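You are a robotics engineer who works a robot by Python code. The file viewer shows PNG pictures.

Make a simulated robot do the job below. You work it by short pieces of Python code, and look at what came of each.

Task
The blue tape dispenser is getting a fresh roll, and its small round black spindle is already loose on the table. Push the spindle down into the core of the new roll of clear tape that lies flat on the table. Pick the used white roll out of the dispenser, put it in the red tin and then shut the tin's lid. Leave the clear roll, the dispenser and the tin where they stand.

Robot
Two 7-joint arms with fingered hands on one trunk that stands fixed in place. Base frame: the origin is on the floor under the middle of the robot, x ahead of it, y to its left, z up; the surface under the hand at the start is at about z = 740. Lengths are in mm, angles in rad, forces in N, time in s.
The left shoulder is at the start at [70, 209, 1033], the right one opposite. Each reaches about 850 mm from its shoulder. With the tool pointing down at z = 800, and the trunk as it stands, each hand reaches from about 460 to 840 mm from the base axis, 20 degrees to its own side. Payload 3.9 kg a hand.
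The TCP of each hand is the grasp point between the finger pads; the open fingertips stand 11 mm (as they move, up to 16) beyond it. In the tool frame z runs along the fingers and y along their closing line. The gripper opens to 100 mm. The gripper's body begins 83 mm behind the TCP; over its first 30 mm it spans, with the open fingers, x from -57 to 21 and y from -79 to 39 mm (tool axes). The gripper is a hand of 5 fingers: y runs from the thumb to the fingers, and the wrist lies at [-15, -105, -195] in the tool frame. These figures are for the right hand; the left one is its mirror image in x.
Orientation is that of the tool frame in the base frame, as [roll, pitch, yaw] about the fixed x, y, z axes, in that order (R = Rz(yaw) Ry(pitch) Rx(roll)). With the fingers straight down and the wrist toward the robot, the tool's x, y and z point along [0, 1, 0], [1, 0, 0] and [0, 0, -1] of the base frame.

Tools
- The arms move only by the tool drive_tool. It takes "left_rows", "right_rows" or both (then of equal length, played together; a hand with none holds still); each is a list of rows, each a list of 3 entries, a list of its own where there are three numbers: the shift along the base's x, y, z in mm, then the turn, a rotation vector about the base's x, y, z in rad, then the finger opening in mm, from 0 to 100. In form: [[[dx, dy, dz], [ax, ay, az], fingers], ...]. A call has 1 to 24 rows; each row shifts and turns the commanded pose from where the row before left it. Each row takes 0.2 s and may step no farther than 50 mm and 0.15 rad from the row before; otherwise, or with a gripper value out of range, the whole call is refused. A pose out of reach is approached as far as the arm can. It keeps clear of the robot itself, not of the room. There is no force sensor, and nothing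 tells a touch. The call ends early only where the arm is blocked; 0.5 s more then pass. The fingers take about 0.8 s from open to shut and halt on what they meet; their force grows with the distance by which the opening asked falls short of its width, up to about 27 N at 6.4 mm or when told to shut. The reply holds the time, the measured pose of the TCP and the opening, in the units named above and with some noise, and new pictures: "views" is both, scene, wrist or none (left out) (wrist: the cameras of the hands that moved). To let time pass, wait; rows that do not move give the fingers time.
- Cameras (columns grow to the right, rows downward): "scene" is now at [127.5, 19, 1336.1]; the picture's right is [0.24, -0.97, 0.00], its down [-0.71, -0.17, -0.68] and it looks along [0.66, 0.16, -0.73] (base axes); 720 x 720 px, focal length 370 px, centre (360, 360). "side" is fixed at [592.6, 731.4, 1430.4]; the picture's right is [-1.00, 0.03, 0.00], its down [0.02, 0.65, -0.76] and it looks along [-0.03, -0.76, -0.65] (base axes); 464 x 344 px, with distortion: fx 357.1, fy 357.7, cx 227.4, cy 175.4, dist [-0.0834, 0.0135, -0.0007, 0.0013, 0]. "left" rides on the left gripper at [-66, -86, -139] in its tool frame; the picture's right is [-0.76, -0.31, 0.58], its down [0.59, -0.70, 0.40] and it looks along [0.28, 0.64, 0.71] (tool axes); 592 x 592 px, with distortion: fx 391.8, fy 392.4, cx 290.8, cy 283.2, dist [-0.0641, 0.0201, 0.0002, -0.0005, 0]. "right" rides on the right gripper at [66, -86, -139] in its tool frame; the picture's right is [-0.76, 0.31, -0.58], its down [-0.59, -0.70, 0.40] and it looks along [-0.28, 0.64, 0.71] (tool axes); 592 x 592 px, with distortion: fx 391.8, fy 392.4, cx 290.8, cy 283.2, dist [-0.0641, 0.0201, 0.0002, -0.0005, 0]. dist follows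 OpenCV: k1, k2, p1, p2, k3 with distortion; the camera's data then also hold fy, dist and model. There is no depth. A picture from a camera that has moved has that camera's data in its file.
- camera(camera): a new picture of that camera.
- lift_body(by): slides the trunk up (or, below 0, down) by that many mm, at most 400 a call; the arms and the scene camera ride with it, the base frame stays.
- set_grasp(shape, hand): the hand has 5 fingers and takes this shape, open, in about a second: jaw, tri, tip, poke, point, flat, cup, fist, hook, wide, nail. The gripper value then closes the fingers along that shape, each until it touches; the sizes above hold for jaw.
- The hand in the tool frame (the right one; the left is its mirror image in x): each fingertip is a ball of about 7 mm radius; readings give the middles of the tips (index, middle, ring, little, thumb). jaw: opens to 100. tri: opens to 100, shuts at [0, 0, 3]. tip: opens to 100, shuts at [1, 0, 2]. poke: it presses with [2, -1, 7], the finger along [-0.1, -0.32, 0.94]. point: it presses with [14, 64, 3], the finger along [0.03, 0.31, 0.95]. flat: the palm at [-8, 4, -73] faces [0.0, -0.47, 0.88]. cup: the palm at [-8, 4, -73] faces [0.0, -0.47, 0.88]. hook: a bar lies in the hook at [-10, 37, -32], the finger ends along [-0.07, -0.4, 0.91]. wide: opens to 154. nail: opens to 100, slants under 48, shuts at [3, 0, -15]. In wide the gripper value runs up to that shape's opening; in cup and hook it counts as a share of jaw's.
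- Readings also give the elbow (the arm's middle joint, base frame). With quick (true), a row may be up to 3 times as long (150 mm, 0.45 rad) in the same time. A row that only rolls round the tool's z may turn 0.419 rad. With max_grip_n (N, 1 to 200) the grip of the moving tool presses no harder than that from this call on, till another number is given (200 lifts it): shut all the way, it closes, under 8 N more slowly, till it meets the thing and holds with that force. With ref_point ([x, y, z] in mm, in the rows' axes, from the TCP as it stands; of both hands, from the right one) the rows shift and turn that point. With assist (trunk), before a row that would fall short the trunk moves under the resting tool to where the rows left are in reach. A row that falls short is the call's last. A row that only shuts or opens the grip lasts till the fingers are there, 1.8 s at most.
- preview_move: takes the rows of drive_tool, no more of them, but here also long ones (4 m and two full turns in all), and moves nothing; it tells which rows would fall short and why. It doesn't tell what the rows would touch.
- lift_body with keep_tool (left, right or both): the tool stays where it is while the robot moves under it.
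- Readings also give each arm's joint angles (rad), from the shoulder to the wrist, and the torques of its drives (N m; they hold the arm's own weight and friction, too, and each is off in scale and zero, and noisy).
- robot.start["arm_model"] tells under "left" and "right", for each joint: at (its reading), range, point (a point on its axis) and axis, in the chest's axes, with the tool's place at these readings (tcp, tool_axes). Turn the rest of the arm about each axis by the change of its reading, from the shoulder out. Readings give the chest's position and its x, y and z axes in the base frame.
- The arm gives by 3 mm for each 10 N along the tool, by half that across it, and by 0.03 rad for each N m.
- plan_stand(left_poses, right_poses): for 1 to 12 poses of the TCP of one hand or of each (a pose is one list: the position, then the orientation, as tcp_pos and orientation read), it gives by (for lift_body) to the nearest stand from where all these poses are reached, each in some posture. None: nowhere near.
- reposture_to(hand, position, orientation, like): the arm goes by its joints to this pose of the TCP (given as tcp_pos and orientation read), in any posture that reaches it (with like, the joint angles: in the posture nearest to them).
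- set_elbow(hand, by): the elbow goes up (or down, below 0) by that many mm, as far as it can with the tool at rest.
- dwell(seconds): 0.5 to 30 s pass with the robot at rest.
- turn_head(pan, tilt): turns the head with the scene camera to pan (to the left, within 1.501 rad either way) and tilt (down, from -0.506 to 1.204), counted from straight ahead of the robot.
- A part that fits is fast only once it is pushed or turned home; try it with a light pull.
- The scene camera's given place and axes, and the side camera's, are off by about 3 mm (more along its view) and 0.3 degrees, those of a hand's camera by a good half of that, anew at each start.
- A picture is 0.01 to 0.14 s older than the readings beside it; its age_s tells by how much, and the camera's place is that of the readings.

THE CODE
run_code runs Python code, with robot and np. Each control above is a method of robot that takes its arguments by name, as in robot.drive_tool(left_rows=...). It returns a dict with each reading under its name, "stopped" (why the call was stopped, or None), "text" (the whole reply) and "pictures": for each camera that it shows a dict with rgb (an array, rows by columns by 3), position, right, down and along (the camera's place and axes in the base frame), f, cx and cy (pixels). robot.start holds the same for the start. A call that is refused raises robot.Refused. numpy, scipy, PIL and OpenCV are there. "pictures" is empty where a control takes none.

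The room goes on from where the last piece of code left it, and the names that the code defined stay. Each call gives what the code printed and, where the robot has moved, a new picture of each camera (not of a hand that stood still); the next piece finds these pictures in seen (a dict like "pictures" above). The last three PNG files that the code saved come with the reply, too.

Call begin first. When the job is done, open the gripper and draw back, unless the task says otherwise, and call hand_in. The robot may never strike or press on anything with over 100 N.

Request:
begin()

```text
The code runs in /workdir/runs/start0.
clock: 0.0
left_tcp_pos: [447.3, 220.3, 1083.8]
left_orientation: [-3.141, 0.0, 1.69]
left_width: 100.0
left_shape: jaw
left_fingertips: [[-6.5, 54.3, 0.2], [11.2, 57.0, 4.0], [27.7, 58.0, 0.1], [42.6, 54.2, -21.1], [-0.3, -58.1, 3.2]]
left_joint angles: [2.478, 1.196, 1.381, 2.096, 0.981, 1.991, -2.815]
left_joint torques: [8.18, -6.66, 6.32, -4.22, -0.61, -0.54, -0.08]
left_elbow: [156.1, 465.5, 1133.9]
right_tcp_pos: [593.3, -170.9, 1065.7]
right_orientation: [-3.142, 0.0, 1.69]
right_width: 99.9
right_shape: jaw
right_fingertips: [[5.9, 55.1, 0.8], [-11.5, 56.5, 4.6], [-28.0, 57.0, -0.1], [-43.1, 53.0, -21.1], [-0.4, -58.4, 3.6]]
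right_joint angles: [2.581, 0.717, 0.871, 1.604, 1.566, 1.274, -2.894]
right_joint torques: [14.62, -3.66, 6.22, -3.97, -0.2, -0.74, 0.07]
right_elbow: [209.3, -379.8, 1219.6]
trunk travel left (down, up): [-675.0, 165.0]
chest position: [-0.3, -0.0, 1034.1]
chest axes: [[1.0, 0.0, 0.0], [0.0, 1.0, 0.0], [0.0, 0.0, 1.0]]
head pan, tilt: [0.239, 0.817]
at 0 s; pictures: scene, right, left, side
```

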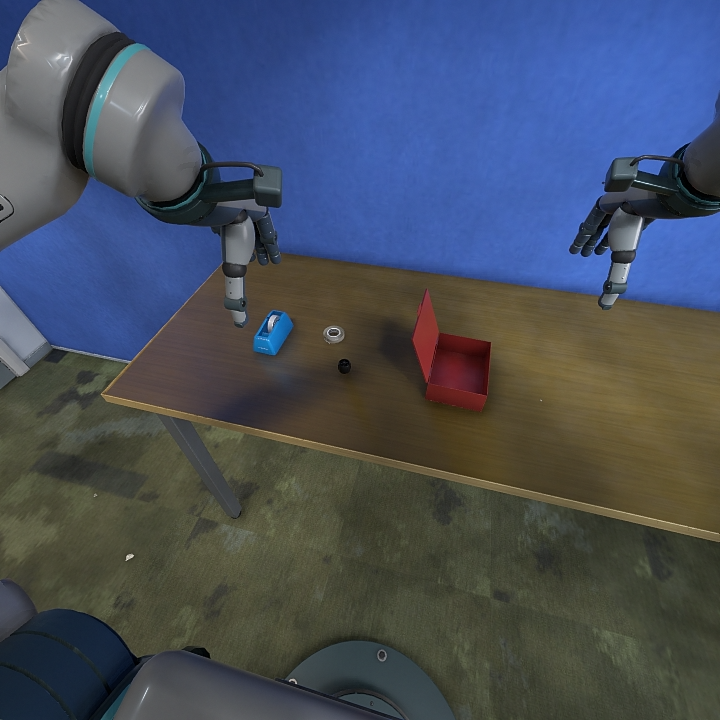

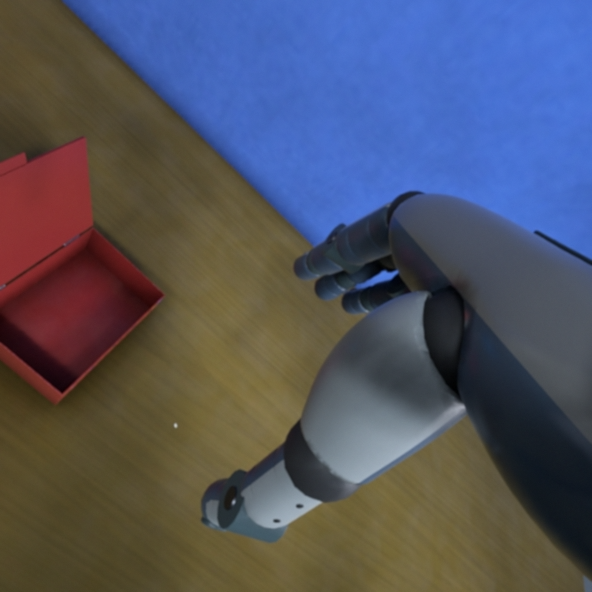

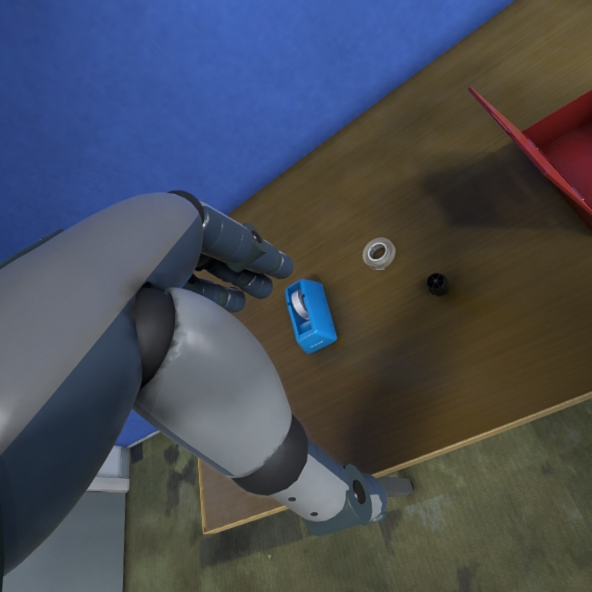

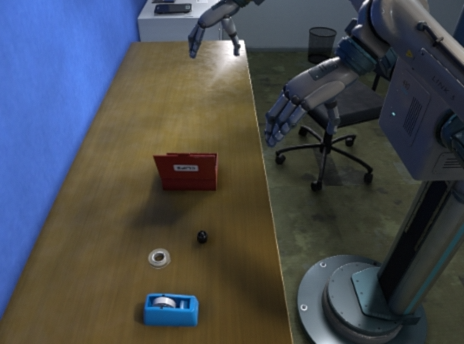

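```python
import numpy as np, cv2
from PIL import Image
from scipy.spatial.transform import Rotation as Rot
st=robot.start
print(st.keys())
for k,p in st['pictures'].items():
    print(k,{a:(b if a!='rgb' else b.shape) for a,b in p.items()})
print(st['arm_model'])
def crop(p,x0,y0,x1,y1,s,name):
    im=Image.fromarray(p['rgb'][y0:y1,x0:x1]).resize(((x1-x0)*s,(y1-y0)*s),Image.BICUBIC); im.save(name)
P=st['pictures']
crop(P['scene'],240,280,510,420,4,'a.png')
crop(P['left'],270,220,470,370,5,'b.png')
crop(P['side'],120,140,240,340,5,'c.png')
```

```text
dict_keys(['stopped', 'text', 'clock', 'left_tcp_pos', 'left_orientation', 'left_width', 'left_shape', 'left_fingertips', 'left_joint angles', 'left_joint torques', 'left_elbow', 'right_tcp_pos', 'right_orientation', 'right_width', 'right_shape', 'right_fingertips', 'right_joint angles', 'right_joint torques', 'right_elbow', 'trunk travel left (down, up)', 'chest position', 'chest axes', 'head pan, tilt', 'pictures', 'arm_model'])
scene {'position': array([ 127.5,   19. , 1336.1]), 'right': array([ 0.2376, -0.9714,  0.    ]), 'down': array([-0.7083, -0.1733, -0.6843]), 'along': array([ 0.6647,  0.1626, -0.7292]), 'f': 370.3, 'cx': 360.0, 'cy': 360.0, 'age_s': 0.043, 'rgb': (720, 720, 3)}
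right {'position': array([ 499.7, -116.4, 1205.8]), 'right': array([ 0.3925, -0.716 ,  0.5772]), 'down': array([-0.6291, -0.6668, -0.3994]), 'along': array([ 0.671 , -0.2062, -0.7122]), 'f': 391.8, 'cx': 290.8, 'cy': 283.2, 'fy': 392.4, 'dist': array([-0.0641,  0.0201,  0.0002, -0.0005,  0.    ]), 'model': 'radial', 'age_s': 0.04, 'rgb': (592, 592, 3)}
left {'position': array([ 371.1,  145.3, 1222.2]), 'right': array([-0.2135, -0.7883, -0.5771]), 'down': array([-0.7682,  0.5004, -0.3995]), 'along': array([ 0.6036,  0.358 , -0.7124]), 'f': 391.8, 'cx': 290.8, 'cy': 283.2, 'fy': 392.4, 'dist': array([-0.0641,  0.0201,  0.0002, -0.0005,  0.    ]), 'model': 'radial', 'age_s': 0.022, 'rgb': (592, 592, 3)}
side {'position': array([ 592.6,  731.4, 1430.4]), 'right': array([-0.9994,  0.0341,  0.    ]), 'down': array([ 0.0223,  0.6545, -0.7557]), 'along': array([-0.0258, -0.7553, -0.6549]), 'f': 357.1, 'cx': 227.4, 'cy': 175.4, 'fy': 357.7, 'dist': array([-0.0834,  0.0135, -0.0007,  0.0013,  0.    ]), 'model': 'radial', 'age_s': 0.03, 'rgb': (344, 464, 3)}
{'left': {'at': [2.47907, 1.19607, 1.37986, 2.09597, 0.98035, 1.99229, -2.81487], 'range': [[-1.15192, 2.96706], [-0.40143, 2.56563], [-2.56563, 2.56563], [0.03491, 2.51327], [-2.86234, 2.86234], [-2.86234, 2.86234], [-3.00197, 3.00197]], 'point': [[70.0, 139.5, 0.0], [70.0, 208.7, 0.0], [89.5, 289.2, 25.0], [156.0, 466.2, 101.1], [226.5, 400.9, 158.2], [341.7, 222.8, 244.7], [374.6, 226.7, 200.8]], 'axis': [[0.0, -1.0, 0.0], [-0.7885, 0.0, 0.615], [-0.2251, -0.9306, -0.2886], [0.6656, 0.0695, -0.7431], [-0.5028, 0.7775, -0.3777], [-0.1756, 0.805, 0.5667], [-0.5976, -0.0713, 0.7986]], 'slides': [False, False, False, False, False, False, False], 'tcp': [448.0, 220.4, 49.8], 'tool_axes': [[-0.1184, 0.993, 0.0], [0.993, 0.1184, 0.0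], [0.0, 0.0, -1.0]]}, 'right': {'at': [2.58169, 0.71646, 0.87109, 1.60361, 1.56626, 1.27339, -2.8941], 'range': [[-1.15192, 2.96706], [-0.40143, 2.56563], [-2.56563, 2.56563], [0.03491, 2.51327], [-2.86234, 2.86234], [-2.86234, 2.86234], [-3.00197, 3.00197]], 'point': [[70.0, -139.5, 0.0], [70.0, -208.7, 0.0], [104.6, -265.5, 55.2], [209.5, -380.9, 186.6], [308.3, -335.3, 212.4], [491.3, -198.3, 226.8], [524.2, -194.4, 182.9]], 'axis': [[0.0, -1.0, 0.0], [0.8474, 0.0, -0.531], [0.4004, -0.6568, 0.639], [-0.4236, 0.4857, 0.7647], [0.799, 0.5981, 0.0628], [0.0317, 0.8493, -0.527], [0.5977, 0.0711, -0.7986]], 'slides': [False, False, False, False, False, False, False], 'tcp': [594.0, -171.0, 31.8], 'tool_axes': [[-0.118, 0.993, 0.0001], [0.993, 0.118, 0.0001], [0.0001, 0.0001, -1.0]]}}
at 0 s; pictures: a.png, b.png, c.png
```

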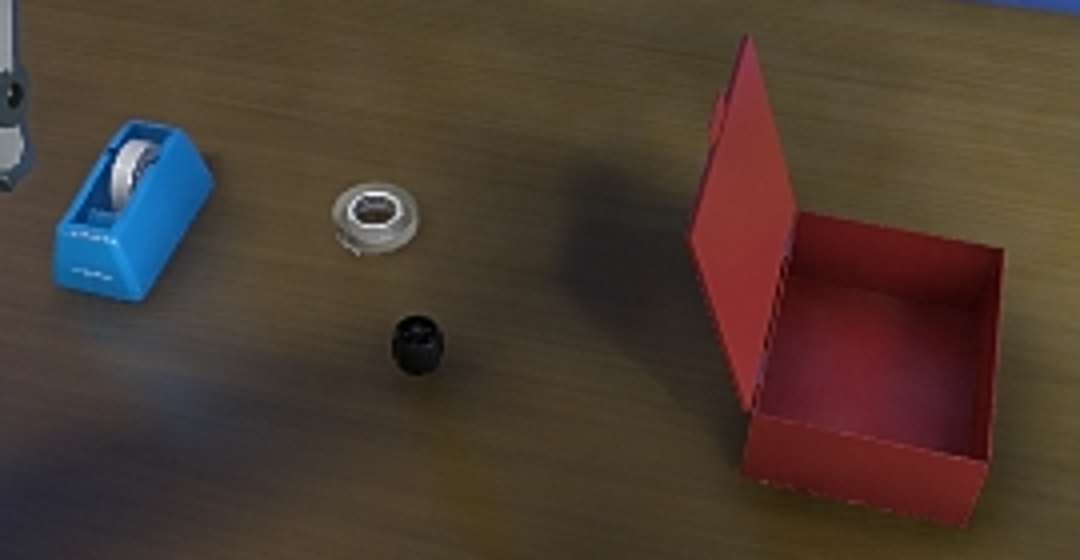

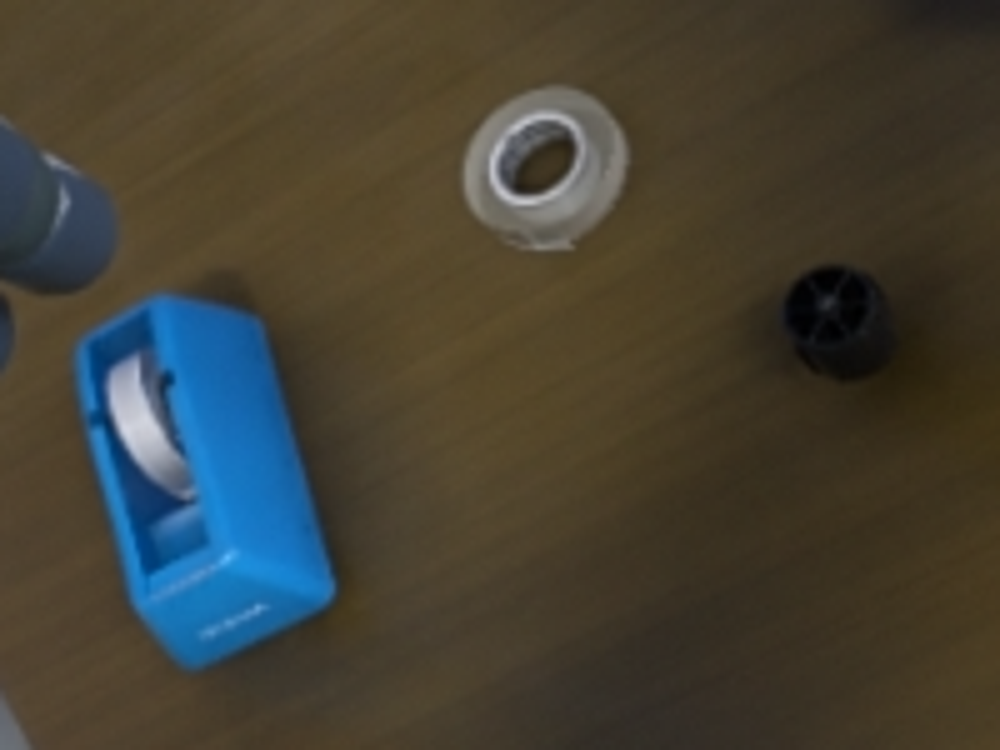

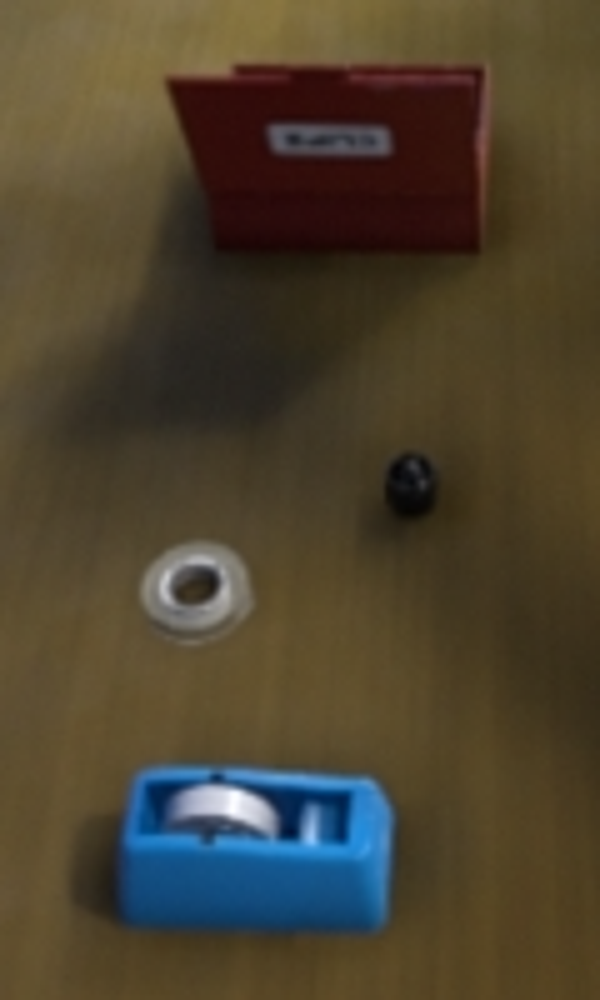

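```python
def K(p): return np.array([[p['f'],0,p['cx']],[0,p.get('fy',p['f']),p['cy']],[0,0,1.]])
def D(p): return np.array(p.get('dist',np.zeros(5)),float)
def Rc(p): return np.array([p['right'],p['down'],p['along']],float)
def ray(p,u,v):
    x=cv2.undistortPoints(np.array([[[u,v]]],float),K(p),D(p)).ravel()
    d=Rc(p).T@np.array([x[0],x[1],1.]); return np.array(p['position'],float),d/np.linalg.norm(d)
def onz(p,u,v,z):
    o,d=ray(p,u,v); return o+d*(z-o[2])/d[2]
def proj(p,X):
    X=np.atleast_2d(np.array(X,float)); c=(X-p['position'])@Rc(p).T
    uv,_=cv2.projectPoints(c,np.zeros(3),np.zeros(3),K(p),D(p)); return uv.reshape(-1,2)
def tri(obs):
    A=np.zeros((3,3));b=np.zeros(3);rs=[]
    for p,u,v in obs:
        o,d=ray(p,u,v);M=np.eye(3)-np.outer(d,d);A+=M;b+=M@o;rs.append((o,M))
    X=np.linalg.solve(A,b); return X.round(1),[round(float(np.linalg.norm(M@(X-o))),1) for o,M in rs]
np.set_printoptions(suppress=True,precision=2,linewidth=160)
P0=P
def cs(x,y): return (P0['scene'],240+x/4-.5,280+y/4-.5)
def cl(x,y): return (P0['left'],270+x/5-.5,220+y/5-.5)
def cd(x,y): return (P0['side'],120+x/5-.5,140+y/5-.5)
print('roll top',tri([cs(375,208),cl(537,159),cd(194,580)]))
print('spindle top',tri([cs(418,330),cl(829,303),cd(411,468)]))
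print('white top',tri([cs(128,152),cl(125,410),cd(218,798)]))
print('lid far corner',tri([cs(748,35),cd(168,78),(P0['right'],85,137),(P0['left'],469,88)]))
print('lid near corner',tri([cs(690,238),cd(478,82)]))
print('tin far right top',tri([cs(1005,249),(P0['right'],164,294),cd(235,67)]))
print('tin near right top',tri([cs(988,461),(P0['right'],57,402),cd(488,65)]))
print('tin far left top',tri([cs(797,211),(P0['right'],93,227)]))
for n,o in dict(a=cs(742,474),b=cs(965,527),c=cd(216,250),d=cd(480,251),e=cd(122,925),f=cd(385,925),g=cs(55,285),h=cs(140,302),i=cs(214,182)).items(): print(n,onz(*o,740))
```

```text
roll top (array([733.4, 229.4, 753. ]), [1.8, 1.9, 2.6])
spindle top (array([633.8, 175.9, 766.6]), [1.5, 1.2, 1.8])
white top (array([704.3, 364.3, 792.1]), [1.5, 2.2, 3.0])
lid far corner (array([748.7,  35.2, 897.1]), [0.3, 2.3, 2.2, 2.6])
lid near corner (array([598.8,  41.8, 895.8]), [0.4, 0.4])
tin far right top (array([ 742.3, -114.3,  789.8]), [1.7, 2.8, 1.9])
tin near right top (array([ 589. , -107.6,  793.3]), [2.5, 7.4, 5.3])
tin far left top (array([742.2,  -5.2, 794.3]), [0.7, 0.7])
a [600.04  -0.16 740.  ]
b [ 593.54 -109.89  740.  ]
c [750.7 -10.2 740. ]
d [601.08  -4.48 740.  ]
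e [749.93 388.62 740.  ]
f [643.42 390.86 740.  ]
g [641.39 393.15 740.  ]
h [640.34 341.27 740.  ]
i [745.25 337.21 740.  ]
at 0 s; pictures: none, as the robot has not moved
```

```python
last={'r':st}
def rot(o): return Rot.from_euler('xyz',o)
def pose(h,r=None):
    r=r or last['r']; return np.array(r[h+'_tcp_pos'],float),rot(r[h+'_orientation'])
grip={'left':100,'right':100}
def show(r,h='left'):
    print('t',r['clock'],'stop',r['stopped'],'pos',r[h+'_tcp_pos'],'ori',r[h+'_orientation'],'w',r[h+'_width'],'elbow',r[h+'_elbow'])
def keep(r):
    if 'left_tcp_pos' in r: last['r']=r
    return r
for s in ['tip','nail','tri','poke','tip']:
    r=keep(robot.set_grasp(shape=s,hand='left')); print(s,r['left_fingertips'],r['left_width'])
print(r['text'])
```

```text
tip [[-1.2, 54.7, 0.3], [8.5, -11.3, -30.2], [23.8, -16.6, -35.0], [35.4, -13.2, -41.7], [-0.3, -58.1, 3.2]] 100.0
nail [[-1.1, 55.5, -0.5], [9.0, -12.8, -32.0], [24.2, -17.4, -39.5], [34.2, -16.3, -47.3], [-0.3, -58.1, 3.2]] 99.9
tri [[-8.6, 54.6, 0.2], [9.5, 53.6, 3.5], [24.1, -16.4, -41.3], [33.6, -15.4, -47.5], [-0.3, -58.1, 3.2]] 99.1
poke [[-1.6, 7.4, 1.9], [8.7, -9.8, -27.5], [24.7, -13.5, -32.9], [36.4, -12.5, -40.9], [-11.6, 1.3, -35.4]] 0.2
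tip [[-1.0, 54.1, 0.5], [8.9, -12.4, -31.5], [24.0, -17.4, -40.9], [33.8, -16.1, -47.3], [-0.9, -54.3, 3.7]] 97.3
clock: 5.2
left_tcp_pos: [447.3, 220.3, 1083.8]
left_orientation: [-3.141, 0.0, 1.69]
left_width: 97.3
left_shape: tip
left_fingertips: [[-1.0, 54.1, 0.5], [8.9, -12.4, -31.5], [24.0, -17.4, -40.9], [33.8, -16.1, -47.3], [-0.9, -54.3, 3.7]]
left_joint angles: [2.478, 1.196, 1.381, 2.096, 0.981, 1.991, -2.815]
left_joint torques: [8.12, -6.8, 6.42, -4.14, -0.6, -0.51, -0.08]
left_elbow: [156.1, 465.5, 1133.9]
right_tcp_pos: [593.3, -170.9, 1065.7]
right_orientation: [-3.142, 0.0, 1.69]
right_width: 99.9
right_shape: jaw
right_fingertips: [[5.9, 55.1, 0.8], [-11.5, 56.5, 4.6], [-28.0, 57.0, -0.1], [-43.1, 53.0, -21.1], [-0.4, -58.4, 3.6]]
right_joint angles: [2.581, 0.717, 0.871, 1.604, 1.566, 1.274, -2.894]
right_joint torques: [14.66, -3.59, 6.04, -4.2, -0.19, -0.69, 0.06]
right_elbow: [208.3, -380.5, 1219.1]
trunk travel left (down, up): [-675.0, 165.0]
chest position: [-0.3, -0.0, 1034.1]
chest axes: [[1.0, 0.0, 0.0], [0.0, 1.0, 0.0], [0.0, 0.0, 1.0]]
head pan, tilt: [0.239, 0.817]
at 5 s; pictures: scene, side
```

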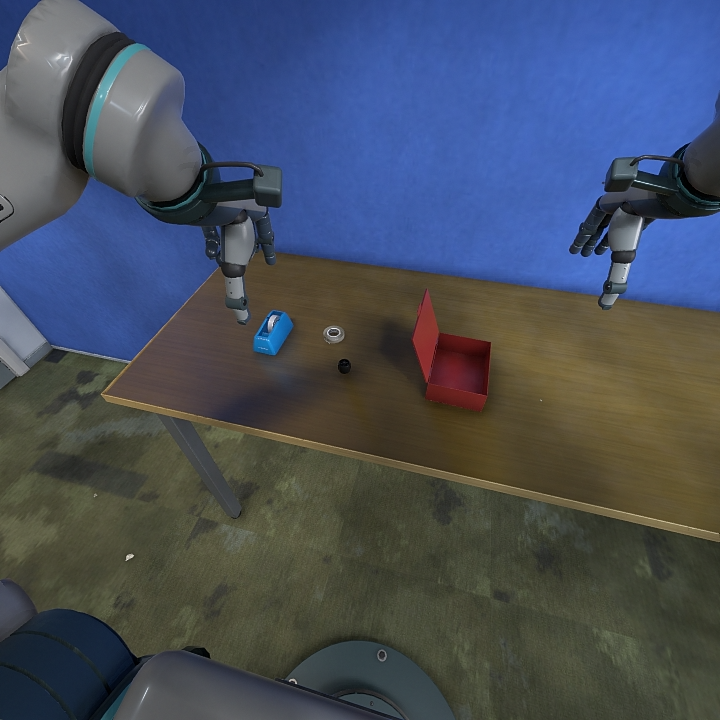

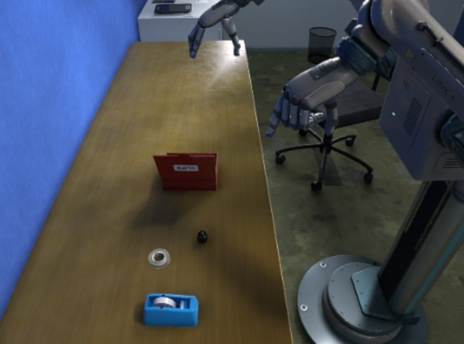

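```python
cmd={h:pose(h,st) for h in ('left','right')}
def Rdown(yaw=np.pi/2): return Rot.from_euler('xyz',[np.pi,0,yaw])
def mkrows(p0,R0,p1,R1,g0,g1,step=40,astep=0.12,n=None):
    dp=np.array(p1,float)-p0; rv=(R1*R0.inv()).as_rotvec()
    n=n or max(1,int(np.ceil(np.linalg.norm(dp)/step)),int(np.ceil(np.linalg.norm(rv)/astep)))
    return [[(dp/n).tolist(),(rv/n).tolist(),float(g0+(g1-g0)*(i+1)/n)] for i in range(n)]
def prev(h,p,R=None):
    p0,R0=cmd[h]; R=R0 if R is None else R
    rows=mkrows(p0,R0,p,R,grip[h],grip[h]); 
    if len(rows)>24: rows=mkrows(p0,R0,p,R,grip[h],grip[h],n=24)
    r=robot.preview_move(**{h+'_rows':rows}); print(r['text']); return r
def go(h,p=None,R=None,g=None,step=40,astep=0.12,n=None,views=None,quiet=False,**kw):
    p0,R0=cmd[h]; p=p0 if p is None else np.array(p,float); R=R0 if R is None else R
    g=grip[h] if g is None else g
    rows=mkrows(p0,R0,p,R,grip[h],g,step,astep,n)
    for i in range(0,len(rows),24):
        a={h+'_rows':rows[i:i+24]}
        if views and i+24>=len(rows): a['views']=views
        r=keep(robot.drive_tool(**a,**kw))
        if r['stopped']:
            print('STOPPED',r['text']); cmd[h]=pose(h,r); grip[h]=rows[min(i+23,len(rows)-1)][2]; return r
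    cmd[h]=(p,R); grip[h]=g
    if not quiet: show(r,h)
    return r
def rel(h,d,**kw): return go(h,cmd[h][0]+np.array(d,float),**kw)
print(robot.plan_stand(left_poses=[[634,176,755,np.pi,0,np.pi/2],[733,229,760,np.pi,0,np.pi/2],[704,364,780,np.pi,0,np.pi/2],[670,-60,820,np.pi,0,np.pi/2]])['text'])
prev('left',[640,235,870],Rdown())
```

```text
by: 0.0
every row is in reach
left fingertips at the last pose, as now bent (base frame): [[695.0, 234.0, 870.0], [629.0, 244.0, 902.0], [624.0, 259.0, 911.0], [625.0, 269.0, 918.0], [587.0, 235.0, 866.0]]
at 5 s; pictures: scene, side
```

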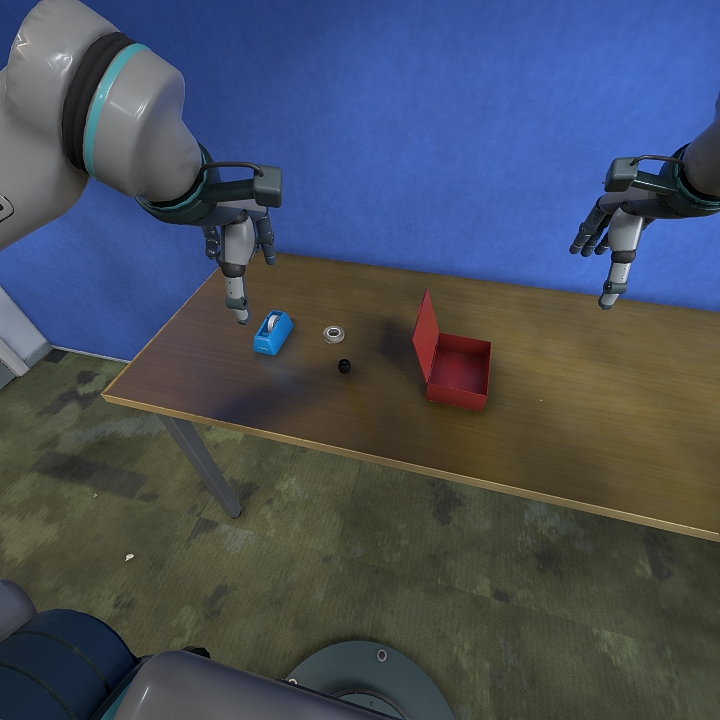

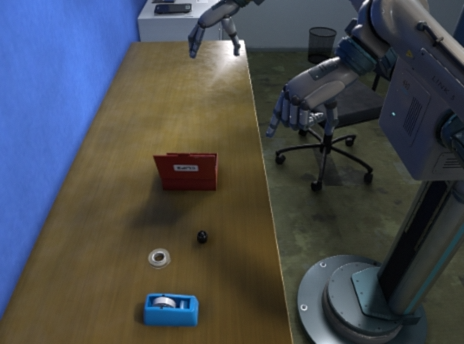

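```python
r=go('left',[620,225,850],Rdown(),views='both')
V=[r['pictures']['left']]
print(r['left_joint angles'], r['chest position'])
```

```text
t 7.3 stop None pos [619.9, 223.7, 848.7] ori [-3.137, -0.004, 1.573] w 99.6 elbow [245.8, 435.9, 1080.3]
[1.89, 0.998, 1.208, 1.754, 0.911, 1.171, -2.569] [-0.2, -0.0, 1034.4]
at 7 s; pictures: scene, left, side
```

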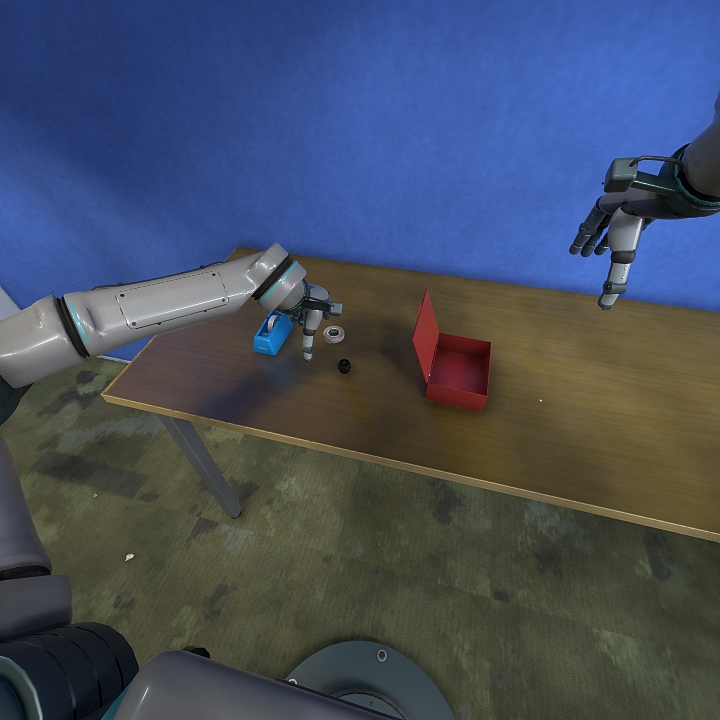

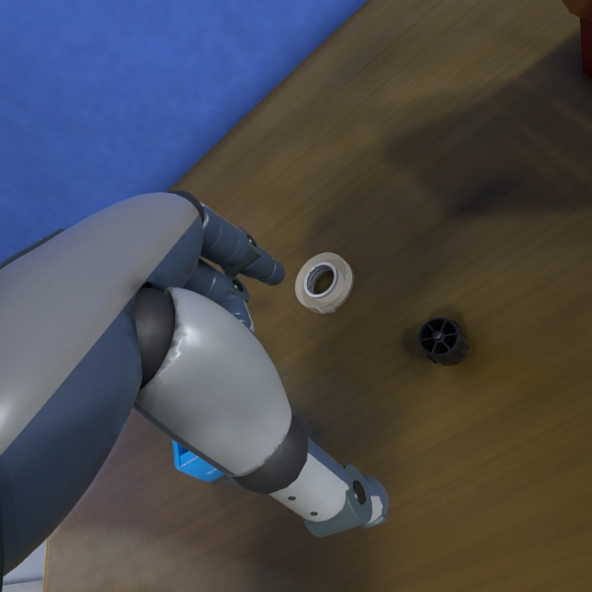

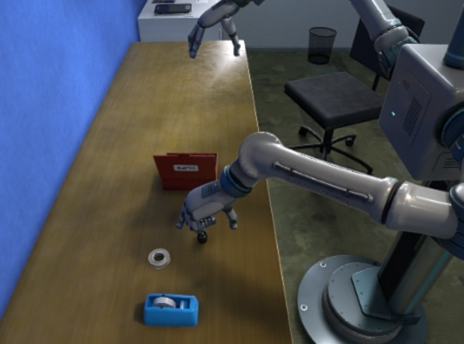

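```python
def look(h='left',wait=0.5):
    keep(robot.dwell(seconds=wait))
    r=robot.camera(camera=h); return r['pictures'][h]
def zoom(p,X,half=50,s=8,gam=1.0,c=None):
    u,v=proj(p,X)[0] if c is None else c; x0=int(round(u))-half;y0=int(round(v))-half
    im=np.array(Image.fromarray(p['rgb']).crop((x0,y0,x0+2*half,y0+2*half)).resize((2*half*s,2*half*s),Image.BICUBIC))
    if gam!=1: im=(255*(im/255.)**gam).astype(np.uint8)
    return im,(x0,y0,s)
def save(ims,name,cols=None):
    cols=cols or len(ims); ims=list(ims)
    while len(ims)%cols: ims.append(np.zeros_like(ims[0]))
    Image.fromarray(np.vstack([np.hstack(ims[i:i+cols]) for i in range(0,len(ims),cols)])).save(name)
V=[look()]
go('left',[560,200,790]); V.append(look())
go('left',[600,230,830]);go('left',[680,235,800]); V.append(look())
go('left',[760,260,800]); V.append(look())
S=[634,176,755];RL=[733,229,748]
save([zoom(p,S,50,5,0.55)[0] for p in V],'a.png',2)
save([zoom(p,RL,60,5)[0] for p in V],'b.png',2)
for p in V: print(p['position'],proj(p,S),proj(p,RL))
```

```text
t 8.9 stop None pos [560.0, 201.3, 790.0] ori [3.14, -0.004, 1.577] w 99.6 elbow [224.0, 453.2, 1058.6]
t 10.2 stop None pos [601.0, 229.8, 830.0] ori [-3.14, -0.003, 1.575] w 99.6 elbow [229.9, 444.5, 1071.8]
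t 11.3 stop None pos [679.4, 235.6, 799.7] ori [-3.141, -0.004, 1.575] w 99.6 elbow [283.8, 402.0, 1057.7]
t 12.9 stop None pos [759.7, 259.9, 799.1] ori [-3.138, -0.001, 1.573] w 99.6 elbow [327.8, 340.9, 1041.5]
[534.6 157.9 987. ] [[440.96 338.21]] [[321.09 280.02]]
[475.2 135.3 928.3] [[326.69 251.03]] [[236.8  215.65]]
[592.2 169.  938.3] [[502.58 397.66]] [[326.24 301.98]]
[674.2 195.  938.9] [[796.36 627.86]] [[431.62 398.44]]
at 13 s; pictures: scene, left, side, a.png, b.png
```

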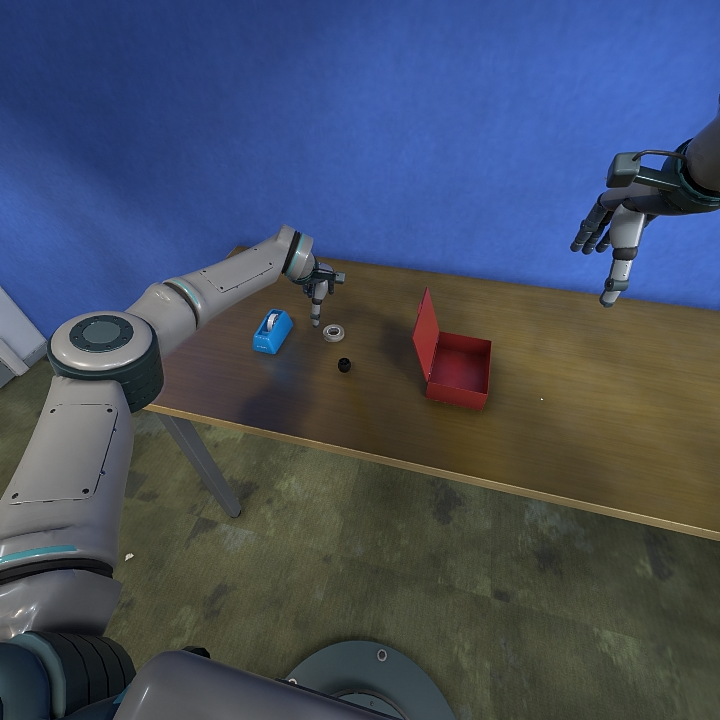

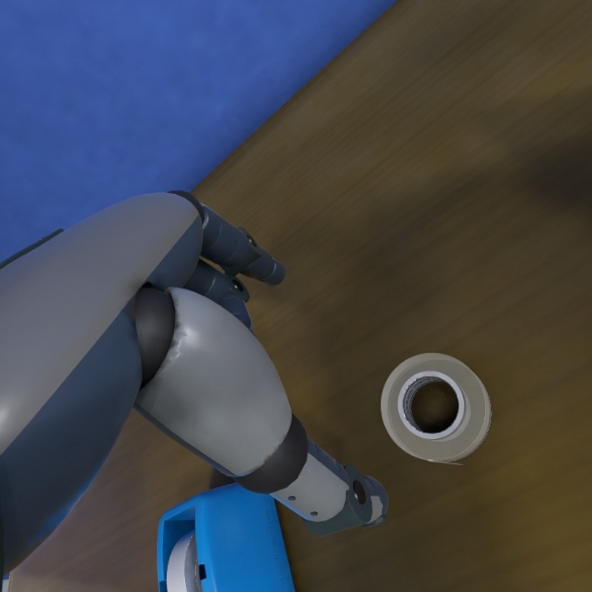

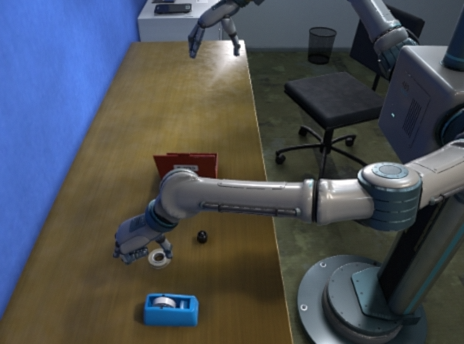

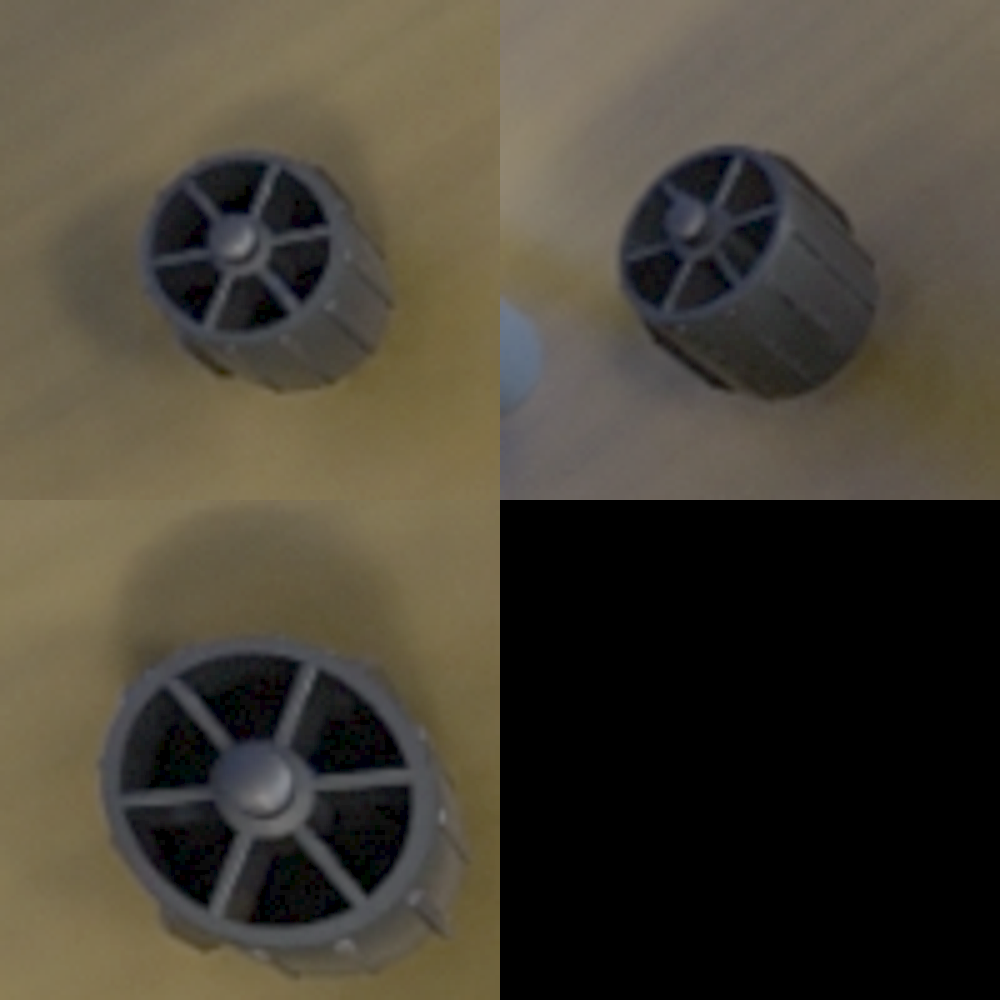

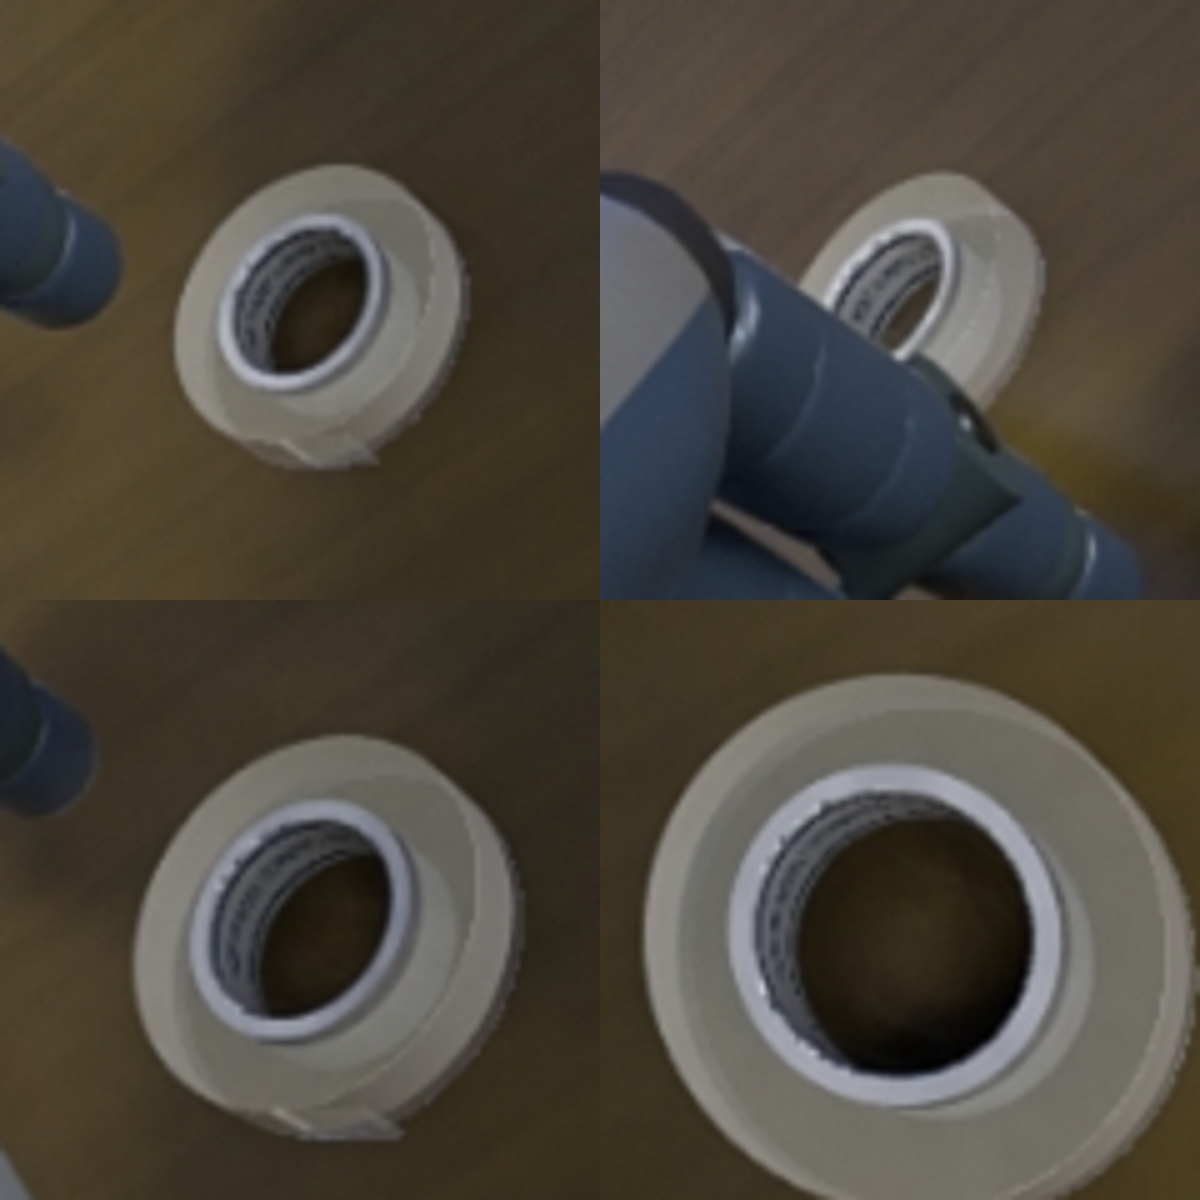

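```python
def unz(info,x,y): x0,y0,s=info; return x0+(x+.5)/s-.5, y0+(y+.5)/s-.5
iS=[zoom(p,S,50,5)[1] for p in V]; iR=[zoom(p,RL,60,5)[1] for p in V]
sp=[[(188,184),(275,167),(330,234),(298,306),(208,327),(157,263)],
    [(167,185),(238,158),(278,212),(238,281),(166,308),(128,257)],
    [(170,180),(314,165),(412,276),(362,405),(217,413),(121,299)]]
pts=[]
for k in range(6):
    X,e=tri([(V[i],*unz(iS[i],*sp[i][k])) for i in range(3)]);pts.append(X);print(X,e)
print('c',np.mean(pts,0))
print('pin',tri([(V[0],*unz(iS[0],232,237)),(V[1],*unz(iS[1],185,217)),(V[2],*unz(iS[2],253,275))]))
from scipy.optimize import least_squares
def fitcirc(obs,x0,fixz=None):
    def res(q):
        z=q[2] if fixz is None else fixz
        return [np.linalg.norm(onz(p,u,v,z)[:2]-q[:2])-q[3] for p,u,v in obs]
    s=least_squares(res,x0); return s.x,np.std(s.fun)
ro={0:[(220,320),(245,258),(322,214),(370,232),(388,280),(360,352),(285,393),(238,374)],
    2:[(191,340),(225,258),(322,200),(390,225),(417,295),(380,380),(280,440),(215,412)],
    3:[(129,320),(175,212),(290,164),(410,210),(463,335),(420,455),(300,507),(180,455)]}
obs=[(V[i],*unz(iR[i],*q)) for i in ro for q in ro[i]]
print('core outer',fitcirc(obs,[733,229,753,14]))
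for i in ro: print(i,fitcirc([(V[i],*unz(iR[i],*q)) for q in ro[i]],[733,229,753,14],753))
ri={0:[(235,320),(320,227),(371,280),(285,374)],2:[(211,340),(322,219),(393,297),(283,419)],3:[(155,322),(290,190),(433,335),(298,476)]}
print('core inner',fitcirc([(V[i],*unz(iR[i],*q)) for i in ri for q in ri[i]],[733,229,753,14]))
```

```text
[638.8 177.2 768.4] [1.0, 0.6, 0.4]
[634.1 167.9 769.4] [1.0, 0.8, 0.4]
[624.2 167.2 768.8] [1.0, 0.8, 0.4]
[618.3 174.8 770.4] [1.4, 0.7, 0.8]
[622.4 184.  769.5] [1.0, 0.5, 0.5]
[632.6 185.3 769.3] [1.0, 0.5, 0.5]
c [628.4  176.07 769.3 ]
pin (array([628.7, 176.1, 772.6]), [0.9, 0.6, 0.3])
core outer (array([731.24, 229.77, 749.32,  15.82]), np.float64(0.7919515925707614))
0 (array([728.98, 227.58, 753.79,  15.58]), np.float64(0.11354740239373842))
2 (array([ 727.86,  228.69, -322.63,   15.48]), np.float64(0.25602388297089923))
3 (array([730.01, 230.21, 753.  ,  15.49]), np.float64(0.06628912176948148))
core inner (array([731.09, 229.55, 749.81,  13.03]), np.float64(0.9113198910860119))
at 13 s; pictures: none, as the robot has not moved
```

```python
for i in range(4):
    r=keep(robot.dwell(seconds=0.5)); p=robot.camera(camera='left')['pictures']['left']
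    print(r['left_tcp_pos'],r['left_orientation'],r['chest position'],r['chest axes'],p['position'],np.array(p['along'])*1000)
print({a:b for a,b in seen['scene'].items() if a!='rgb'})
go('left',[730,280,880]);go('left',[720,400,860]); W=[look()]
go('left',[650,385,850]); W.append(look())
go('left',[730,435,845]); W.append(look())
DS=[700,365,785]
save([zoom(p,DS,120,3)[0] for p in W],'a.png',2)
```

```text
[759.3, 259.9, 799.6] [-3.141, -0.003, 1.574] [-0.8, 0.4, 1029.5] [[1.0, 0.0, 0.0], [0.0, 1.0, 0.0], [0.0, 0.0, 1.0]] [674.1 195.1 939. ] [ 641.3  286.4 -711.8]
[759.3, 259.9, 799.5] [-3.141, -0.003, 1.574] [-0.8, 0.4, 1029.5] [[1.0, 0.0, 0.0], [0.0, 1.0, 0.0], [0.0, 0.0, 1.0]] [674.1 195.1 939. ] [ 641.3  286.4 -711.9]
[759.3, 259.9, 799.5] [-3.141, -0.003, 1.574] [-0.8, 0.4, 1029.5] [[1.0, 0.0, 0.0], [0.0, 1.0, 0.0], [0.0, 0.0, 1.0]] [674.1 195.1 939. ] [ 641.3  286.4 -711.9]
[759.3, 259.9, 799.5] [-3.141, -0.003, 1.574] [-0.8, 0.4, 1029.5] [[1.0, 0.0, 0.0], [0.0, 1.0, 0.0], [0.0, 0.0, 1.0]] [674.1 195.1 939. ] [ 641.3  286.4 -711.8]
{'position': array([ 127.6,   18.9, 1332.5]), 'right': array([ 0.24, -0.97,  0.  ]), 'down': array([-0.71, -0.17, -0.68]), 'along': array([ 0.66,  0.16, -0.73]), 'f': 370.3, 'cx': 360.0, 'cy': 360.0, 'age_s': 0.048}
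t 16.5 stop None pos [729.5, 281.5, 878.6] ori [3.14, -0.003, 1.574] w 99.6 elbow [297.2, 380.5, 1078.8]
t 17.2 stop None pos [729.2, 299.0, 875.1] ori [-3.141, -0.003, 1.574] w 99.6 elbow [293.1, 376.3, 1111.4]
t 18.6 stop None pos [657.6, 283.9, 866.5] ori [3.139, -0.004, 1.572] w 99.6 elbow [245.0, 420.2, 1128.7]
t 20.1 stop None pos [718.4, 318.5, 861.4] ori [-3.14, -0.003, 1.572] w 99.6 elbow [283.4, 387.1, 1111.3]
at 21 s; pictures: scene, left, side, a.png
```

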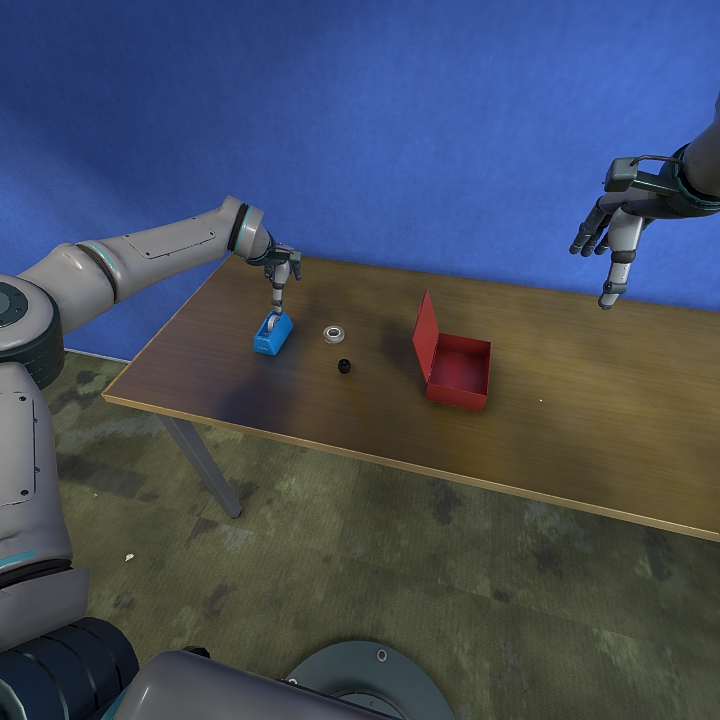

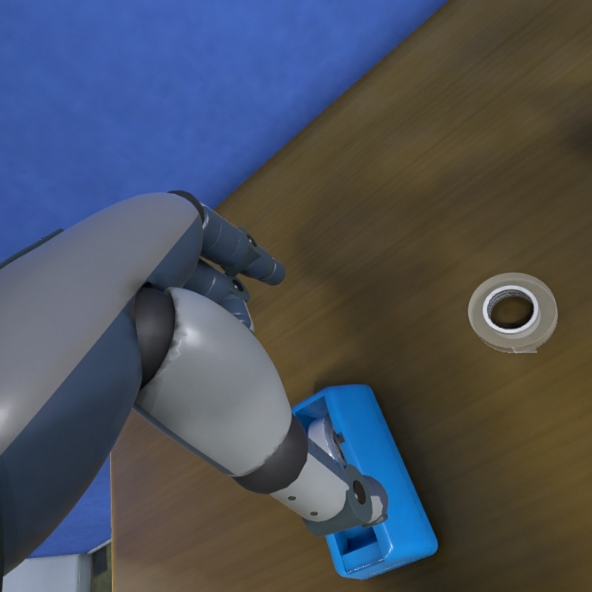

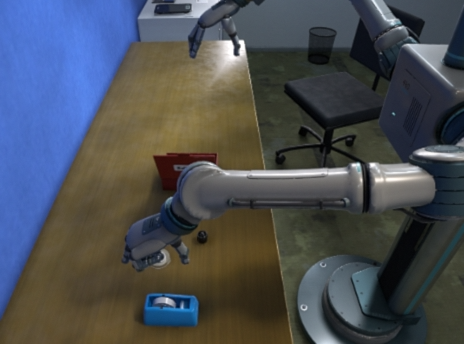

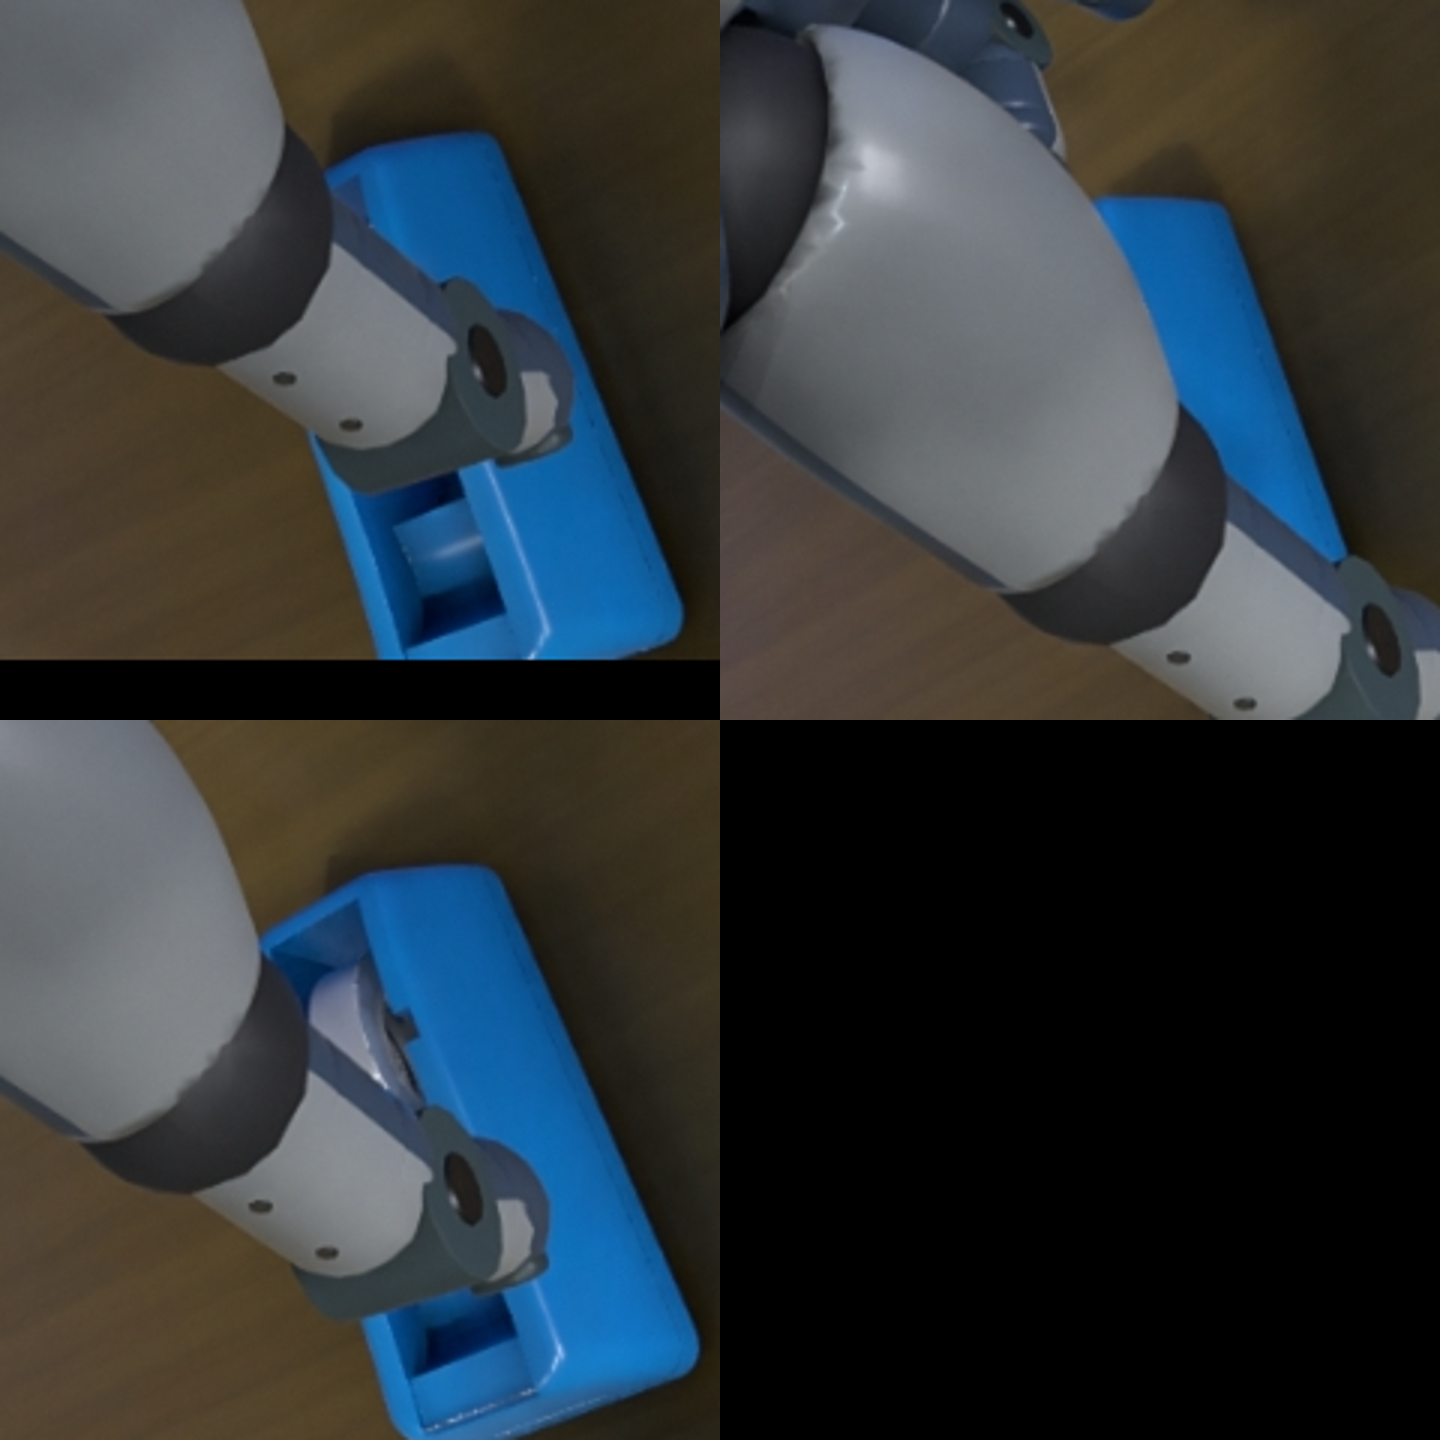

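```python
print(last['r']['text'])
cmd['left']=(pose('left')[0],Rdown())
prev('left',[720,400,860])
```

```text
clock: 20.6
left_tcp_pos: [718.4, 318.9, 861.3]
left_orientation: [-3.141, -0.003, 1.572]
left_width: 99.6
left_shape: tip
left_fingertips: [[-0.8, 55.3, 0.1], [8.9, -12.4, -31.5], [24.0, -17.4, -40.9], [33.7, -16.2, -48.1], [-0.1, -58.4, 2.7]]
left_joint angles: [2.007, 0.749, 0.876, 1.15, 1.573, 0.873, -3.012]
left_joint torques: [17.21, -3.79, 7.13, -3.77, -0.17, -0.55, -0.04]
left_elbow: [283.4, 387.1, 1111.3]
right_tcp_pos: [593.3, -170.9, 1065.7]
right_orientation: [-3.142, 0.0, 1.69]
right_width: 99.9
right_shape: jaw
right_fingertips: [[5.9, 55.1, 0.8], [-11.5, 56.5, 4.6], [-28.0, 57.0, -0.1], [-43.1, 53.0, -21.1], [-0.4, -58.4, 3.6]]
right_joint angles: [2.581, 0.717, 0.871, 1.604, 1.566, 1.274, -2.894]
right_joint torques: [14.36, -3.47, 6.35, -4.24, -0.17, -0.73, 0.07]
right_elbow: [206.4, -381.1, 1219.4]
trunk travel left (down, up): [-675.0, 165.0]
chest position: [0.6, 0.4, 1032.9]
chest axes: [[1.0, 0.0, 0.0001], [0.0, 1.0, 0.0], [-0.0001, 0.0, 1.0]]
head pan, tilt: [0.239, 0.817]
left hand would fall short: row 1, 2, 3 (row 1: joint 7 at its end (1 is at the shoulder); short by 25.0 mm and 0.0 rad; another posture of the arm reaches the last pose; with assist the robot looks for a place from which the rows are in reach)
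left fingertips at the last pose, as now bent (base frame): [[775.0, 401.0, 862.0], [708.0, 411.0, 894.0], [703.0, 426.0, 903.0], [704.0, 435.0, 910.0], [662.0, 402.0, 859.0]]
at 21 s; pictures: scene, side
```

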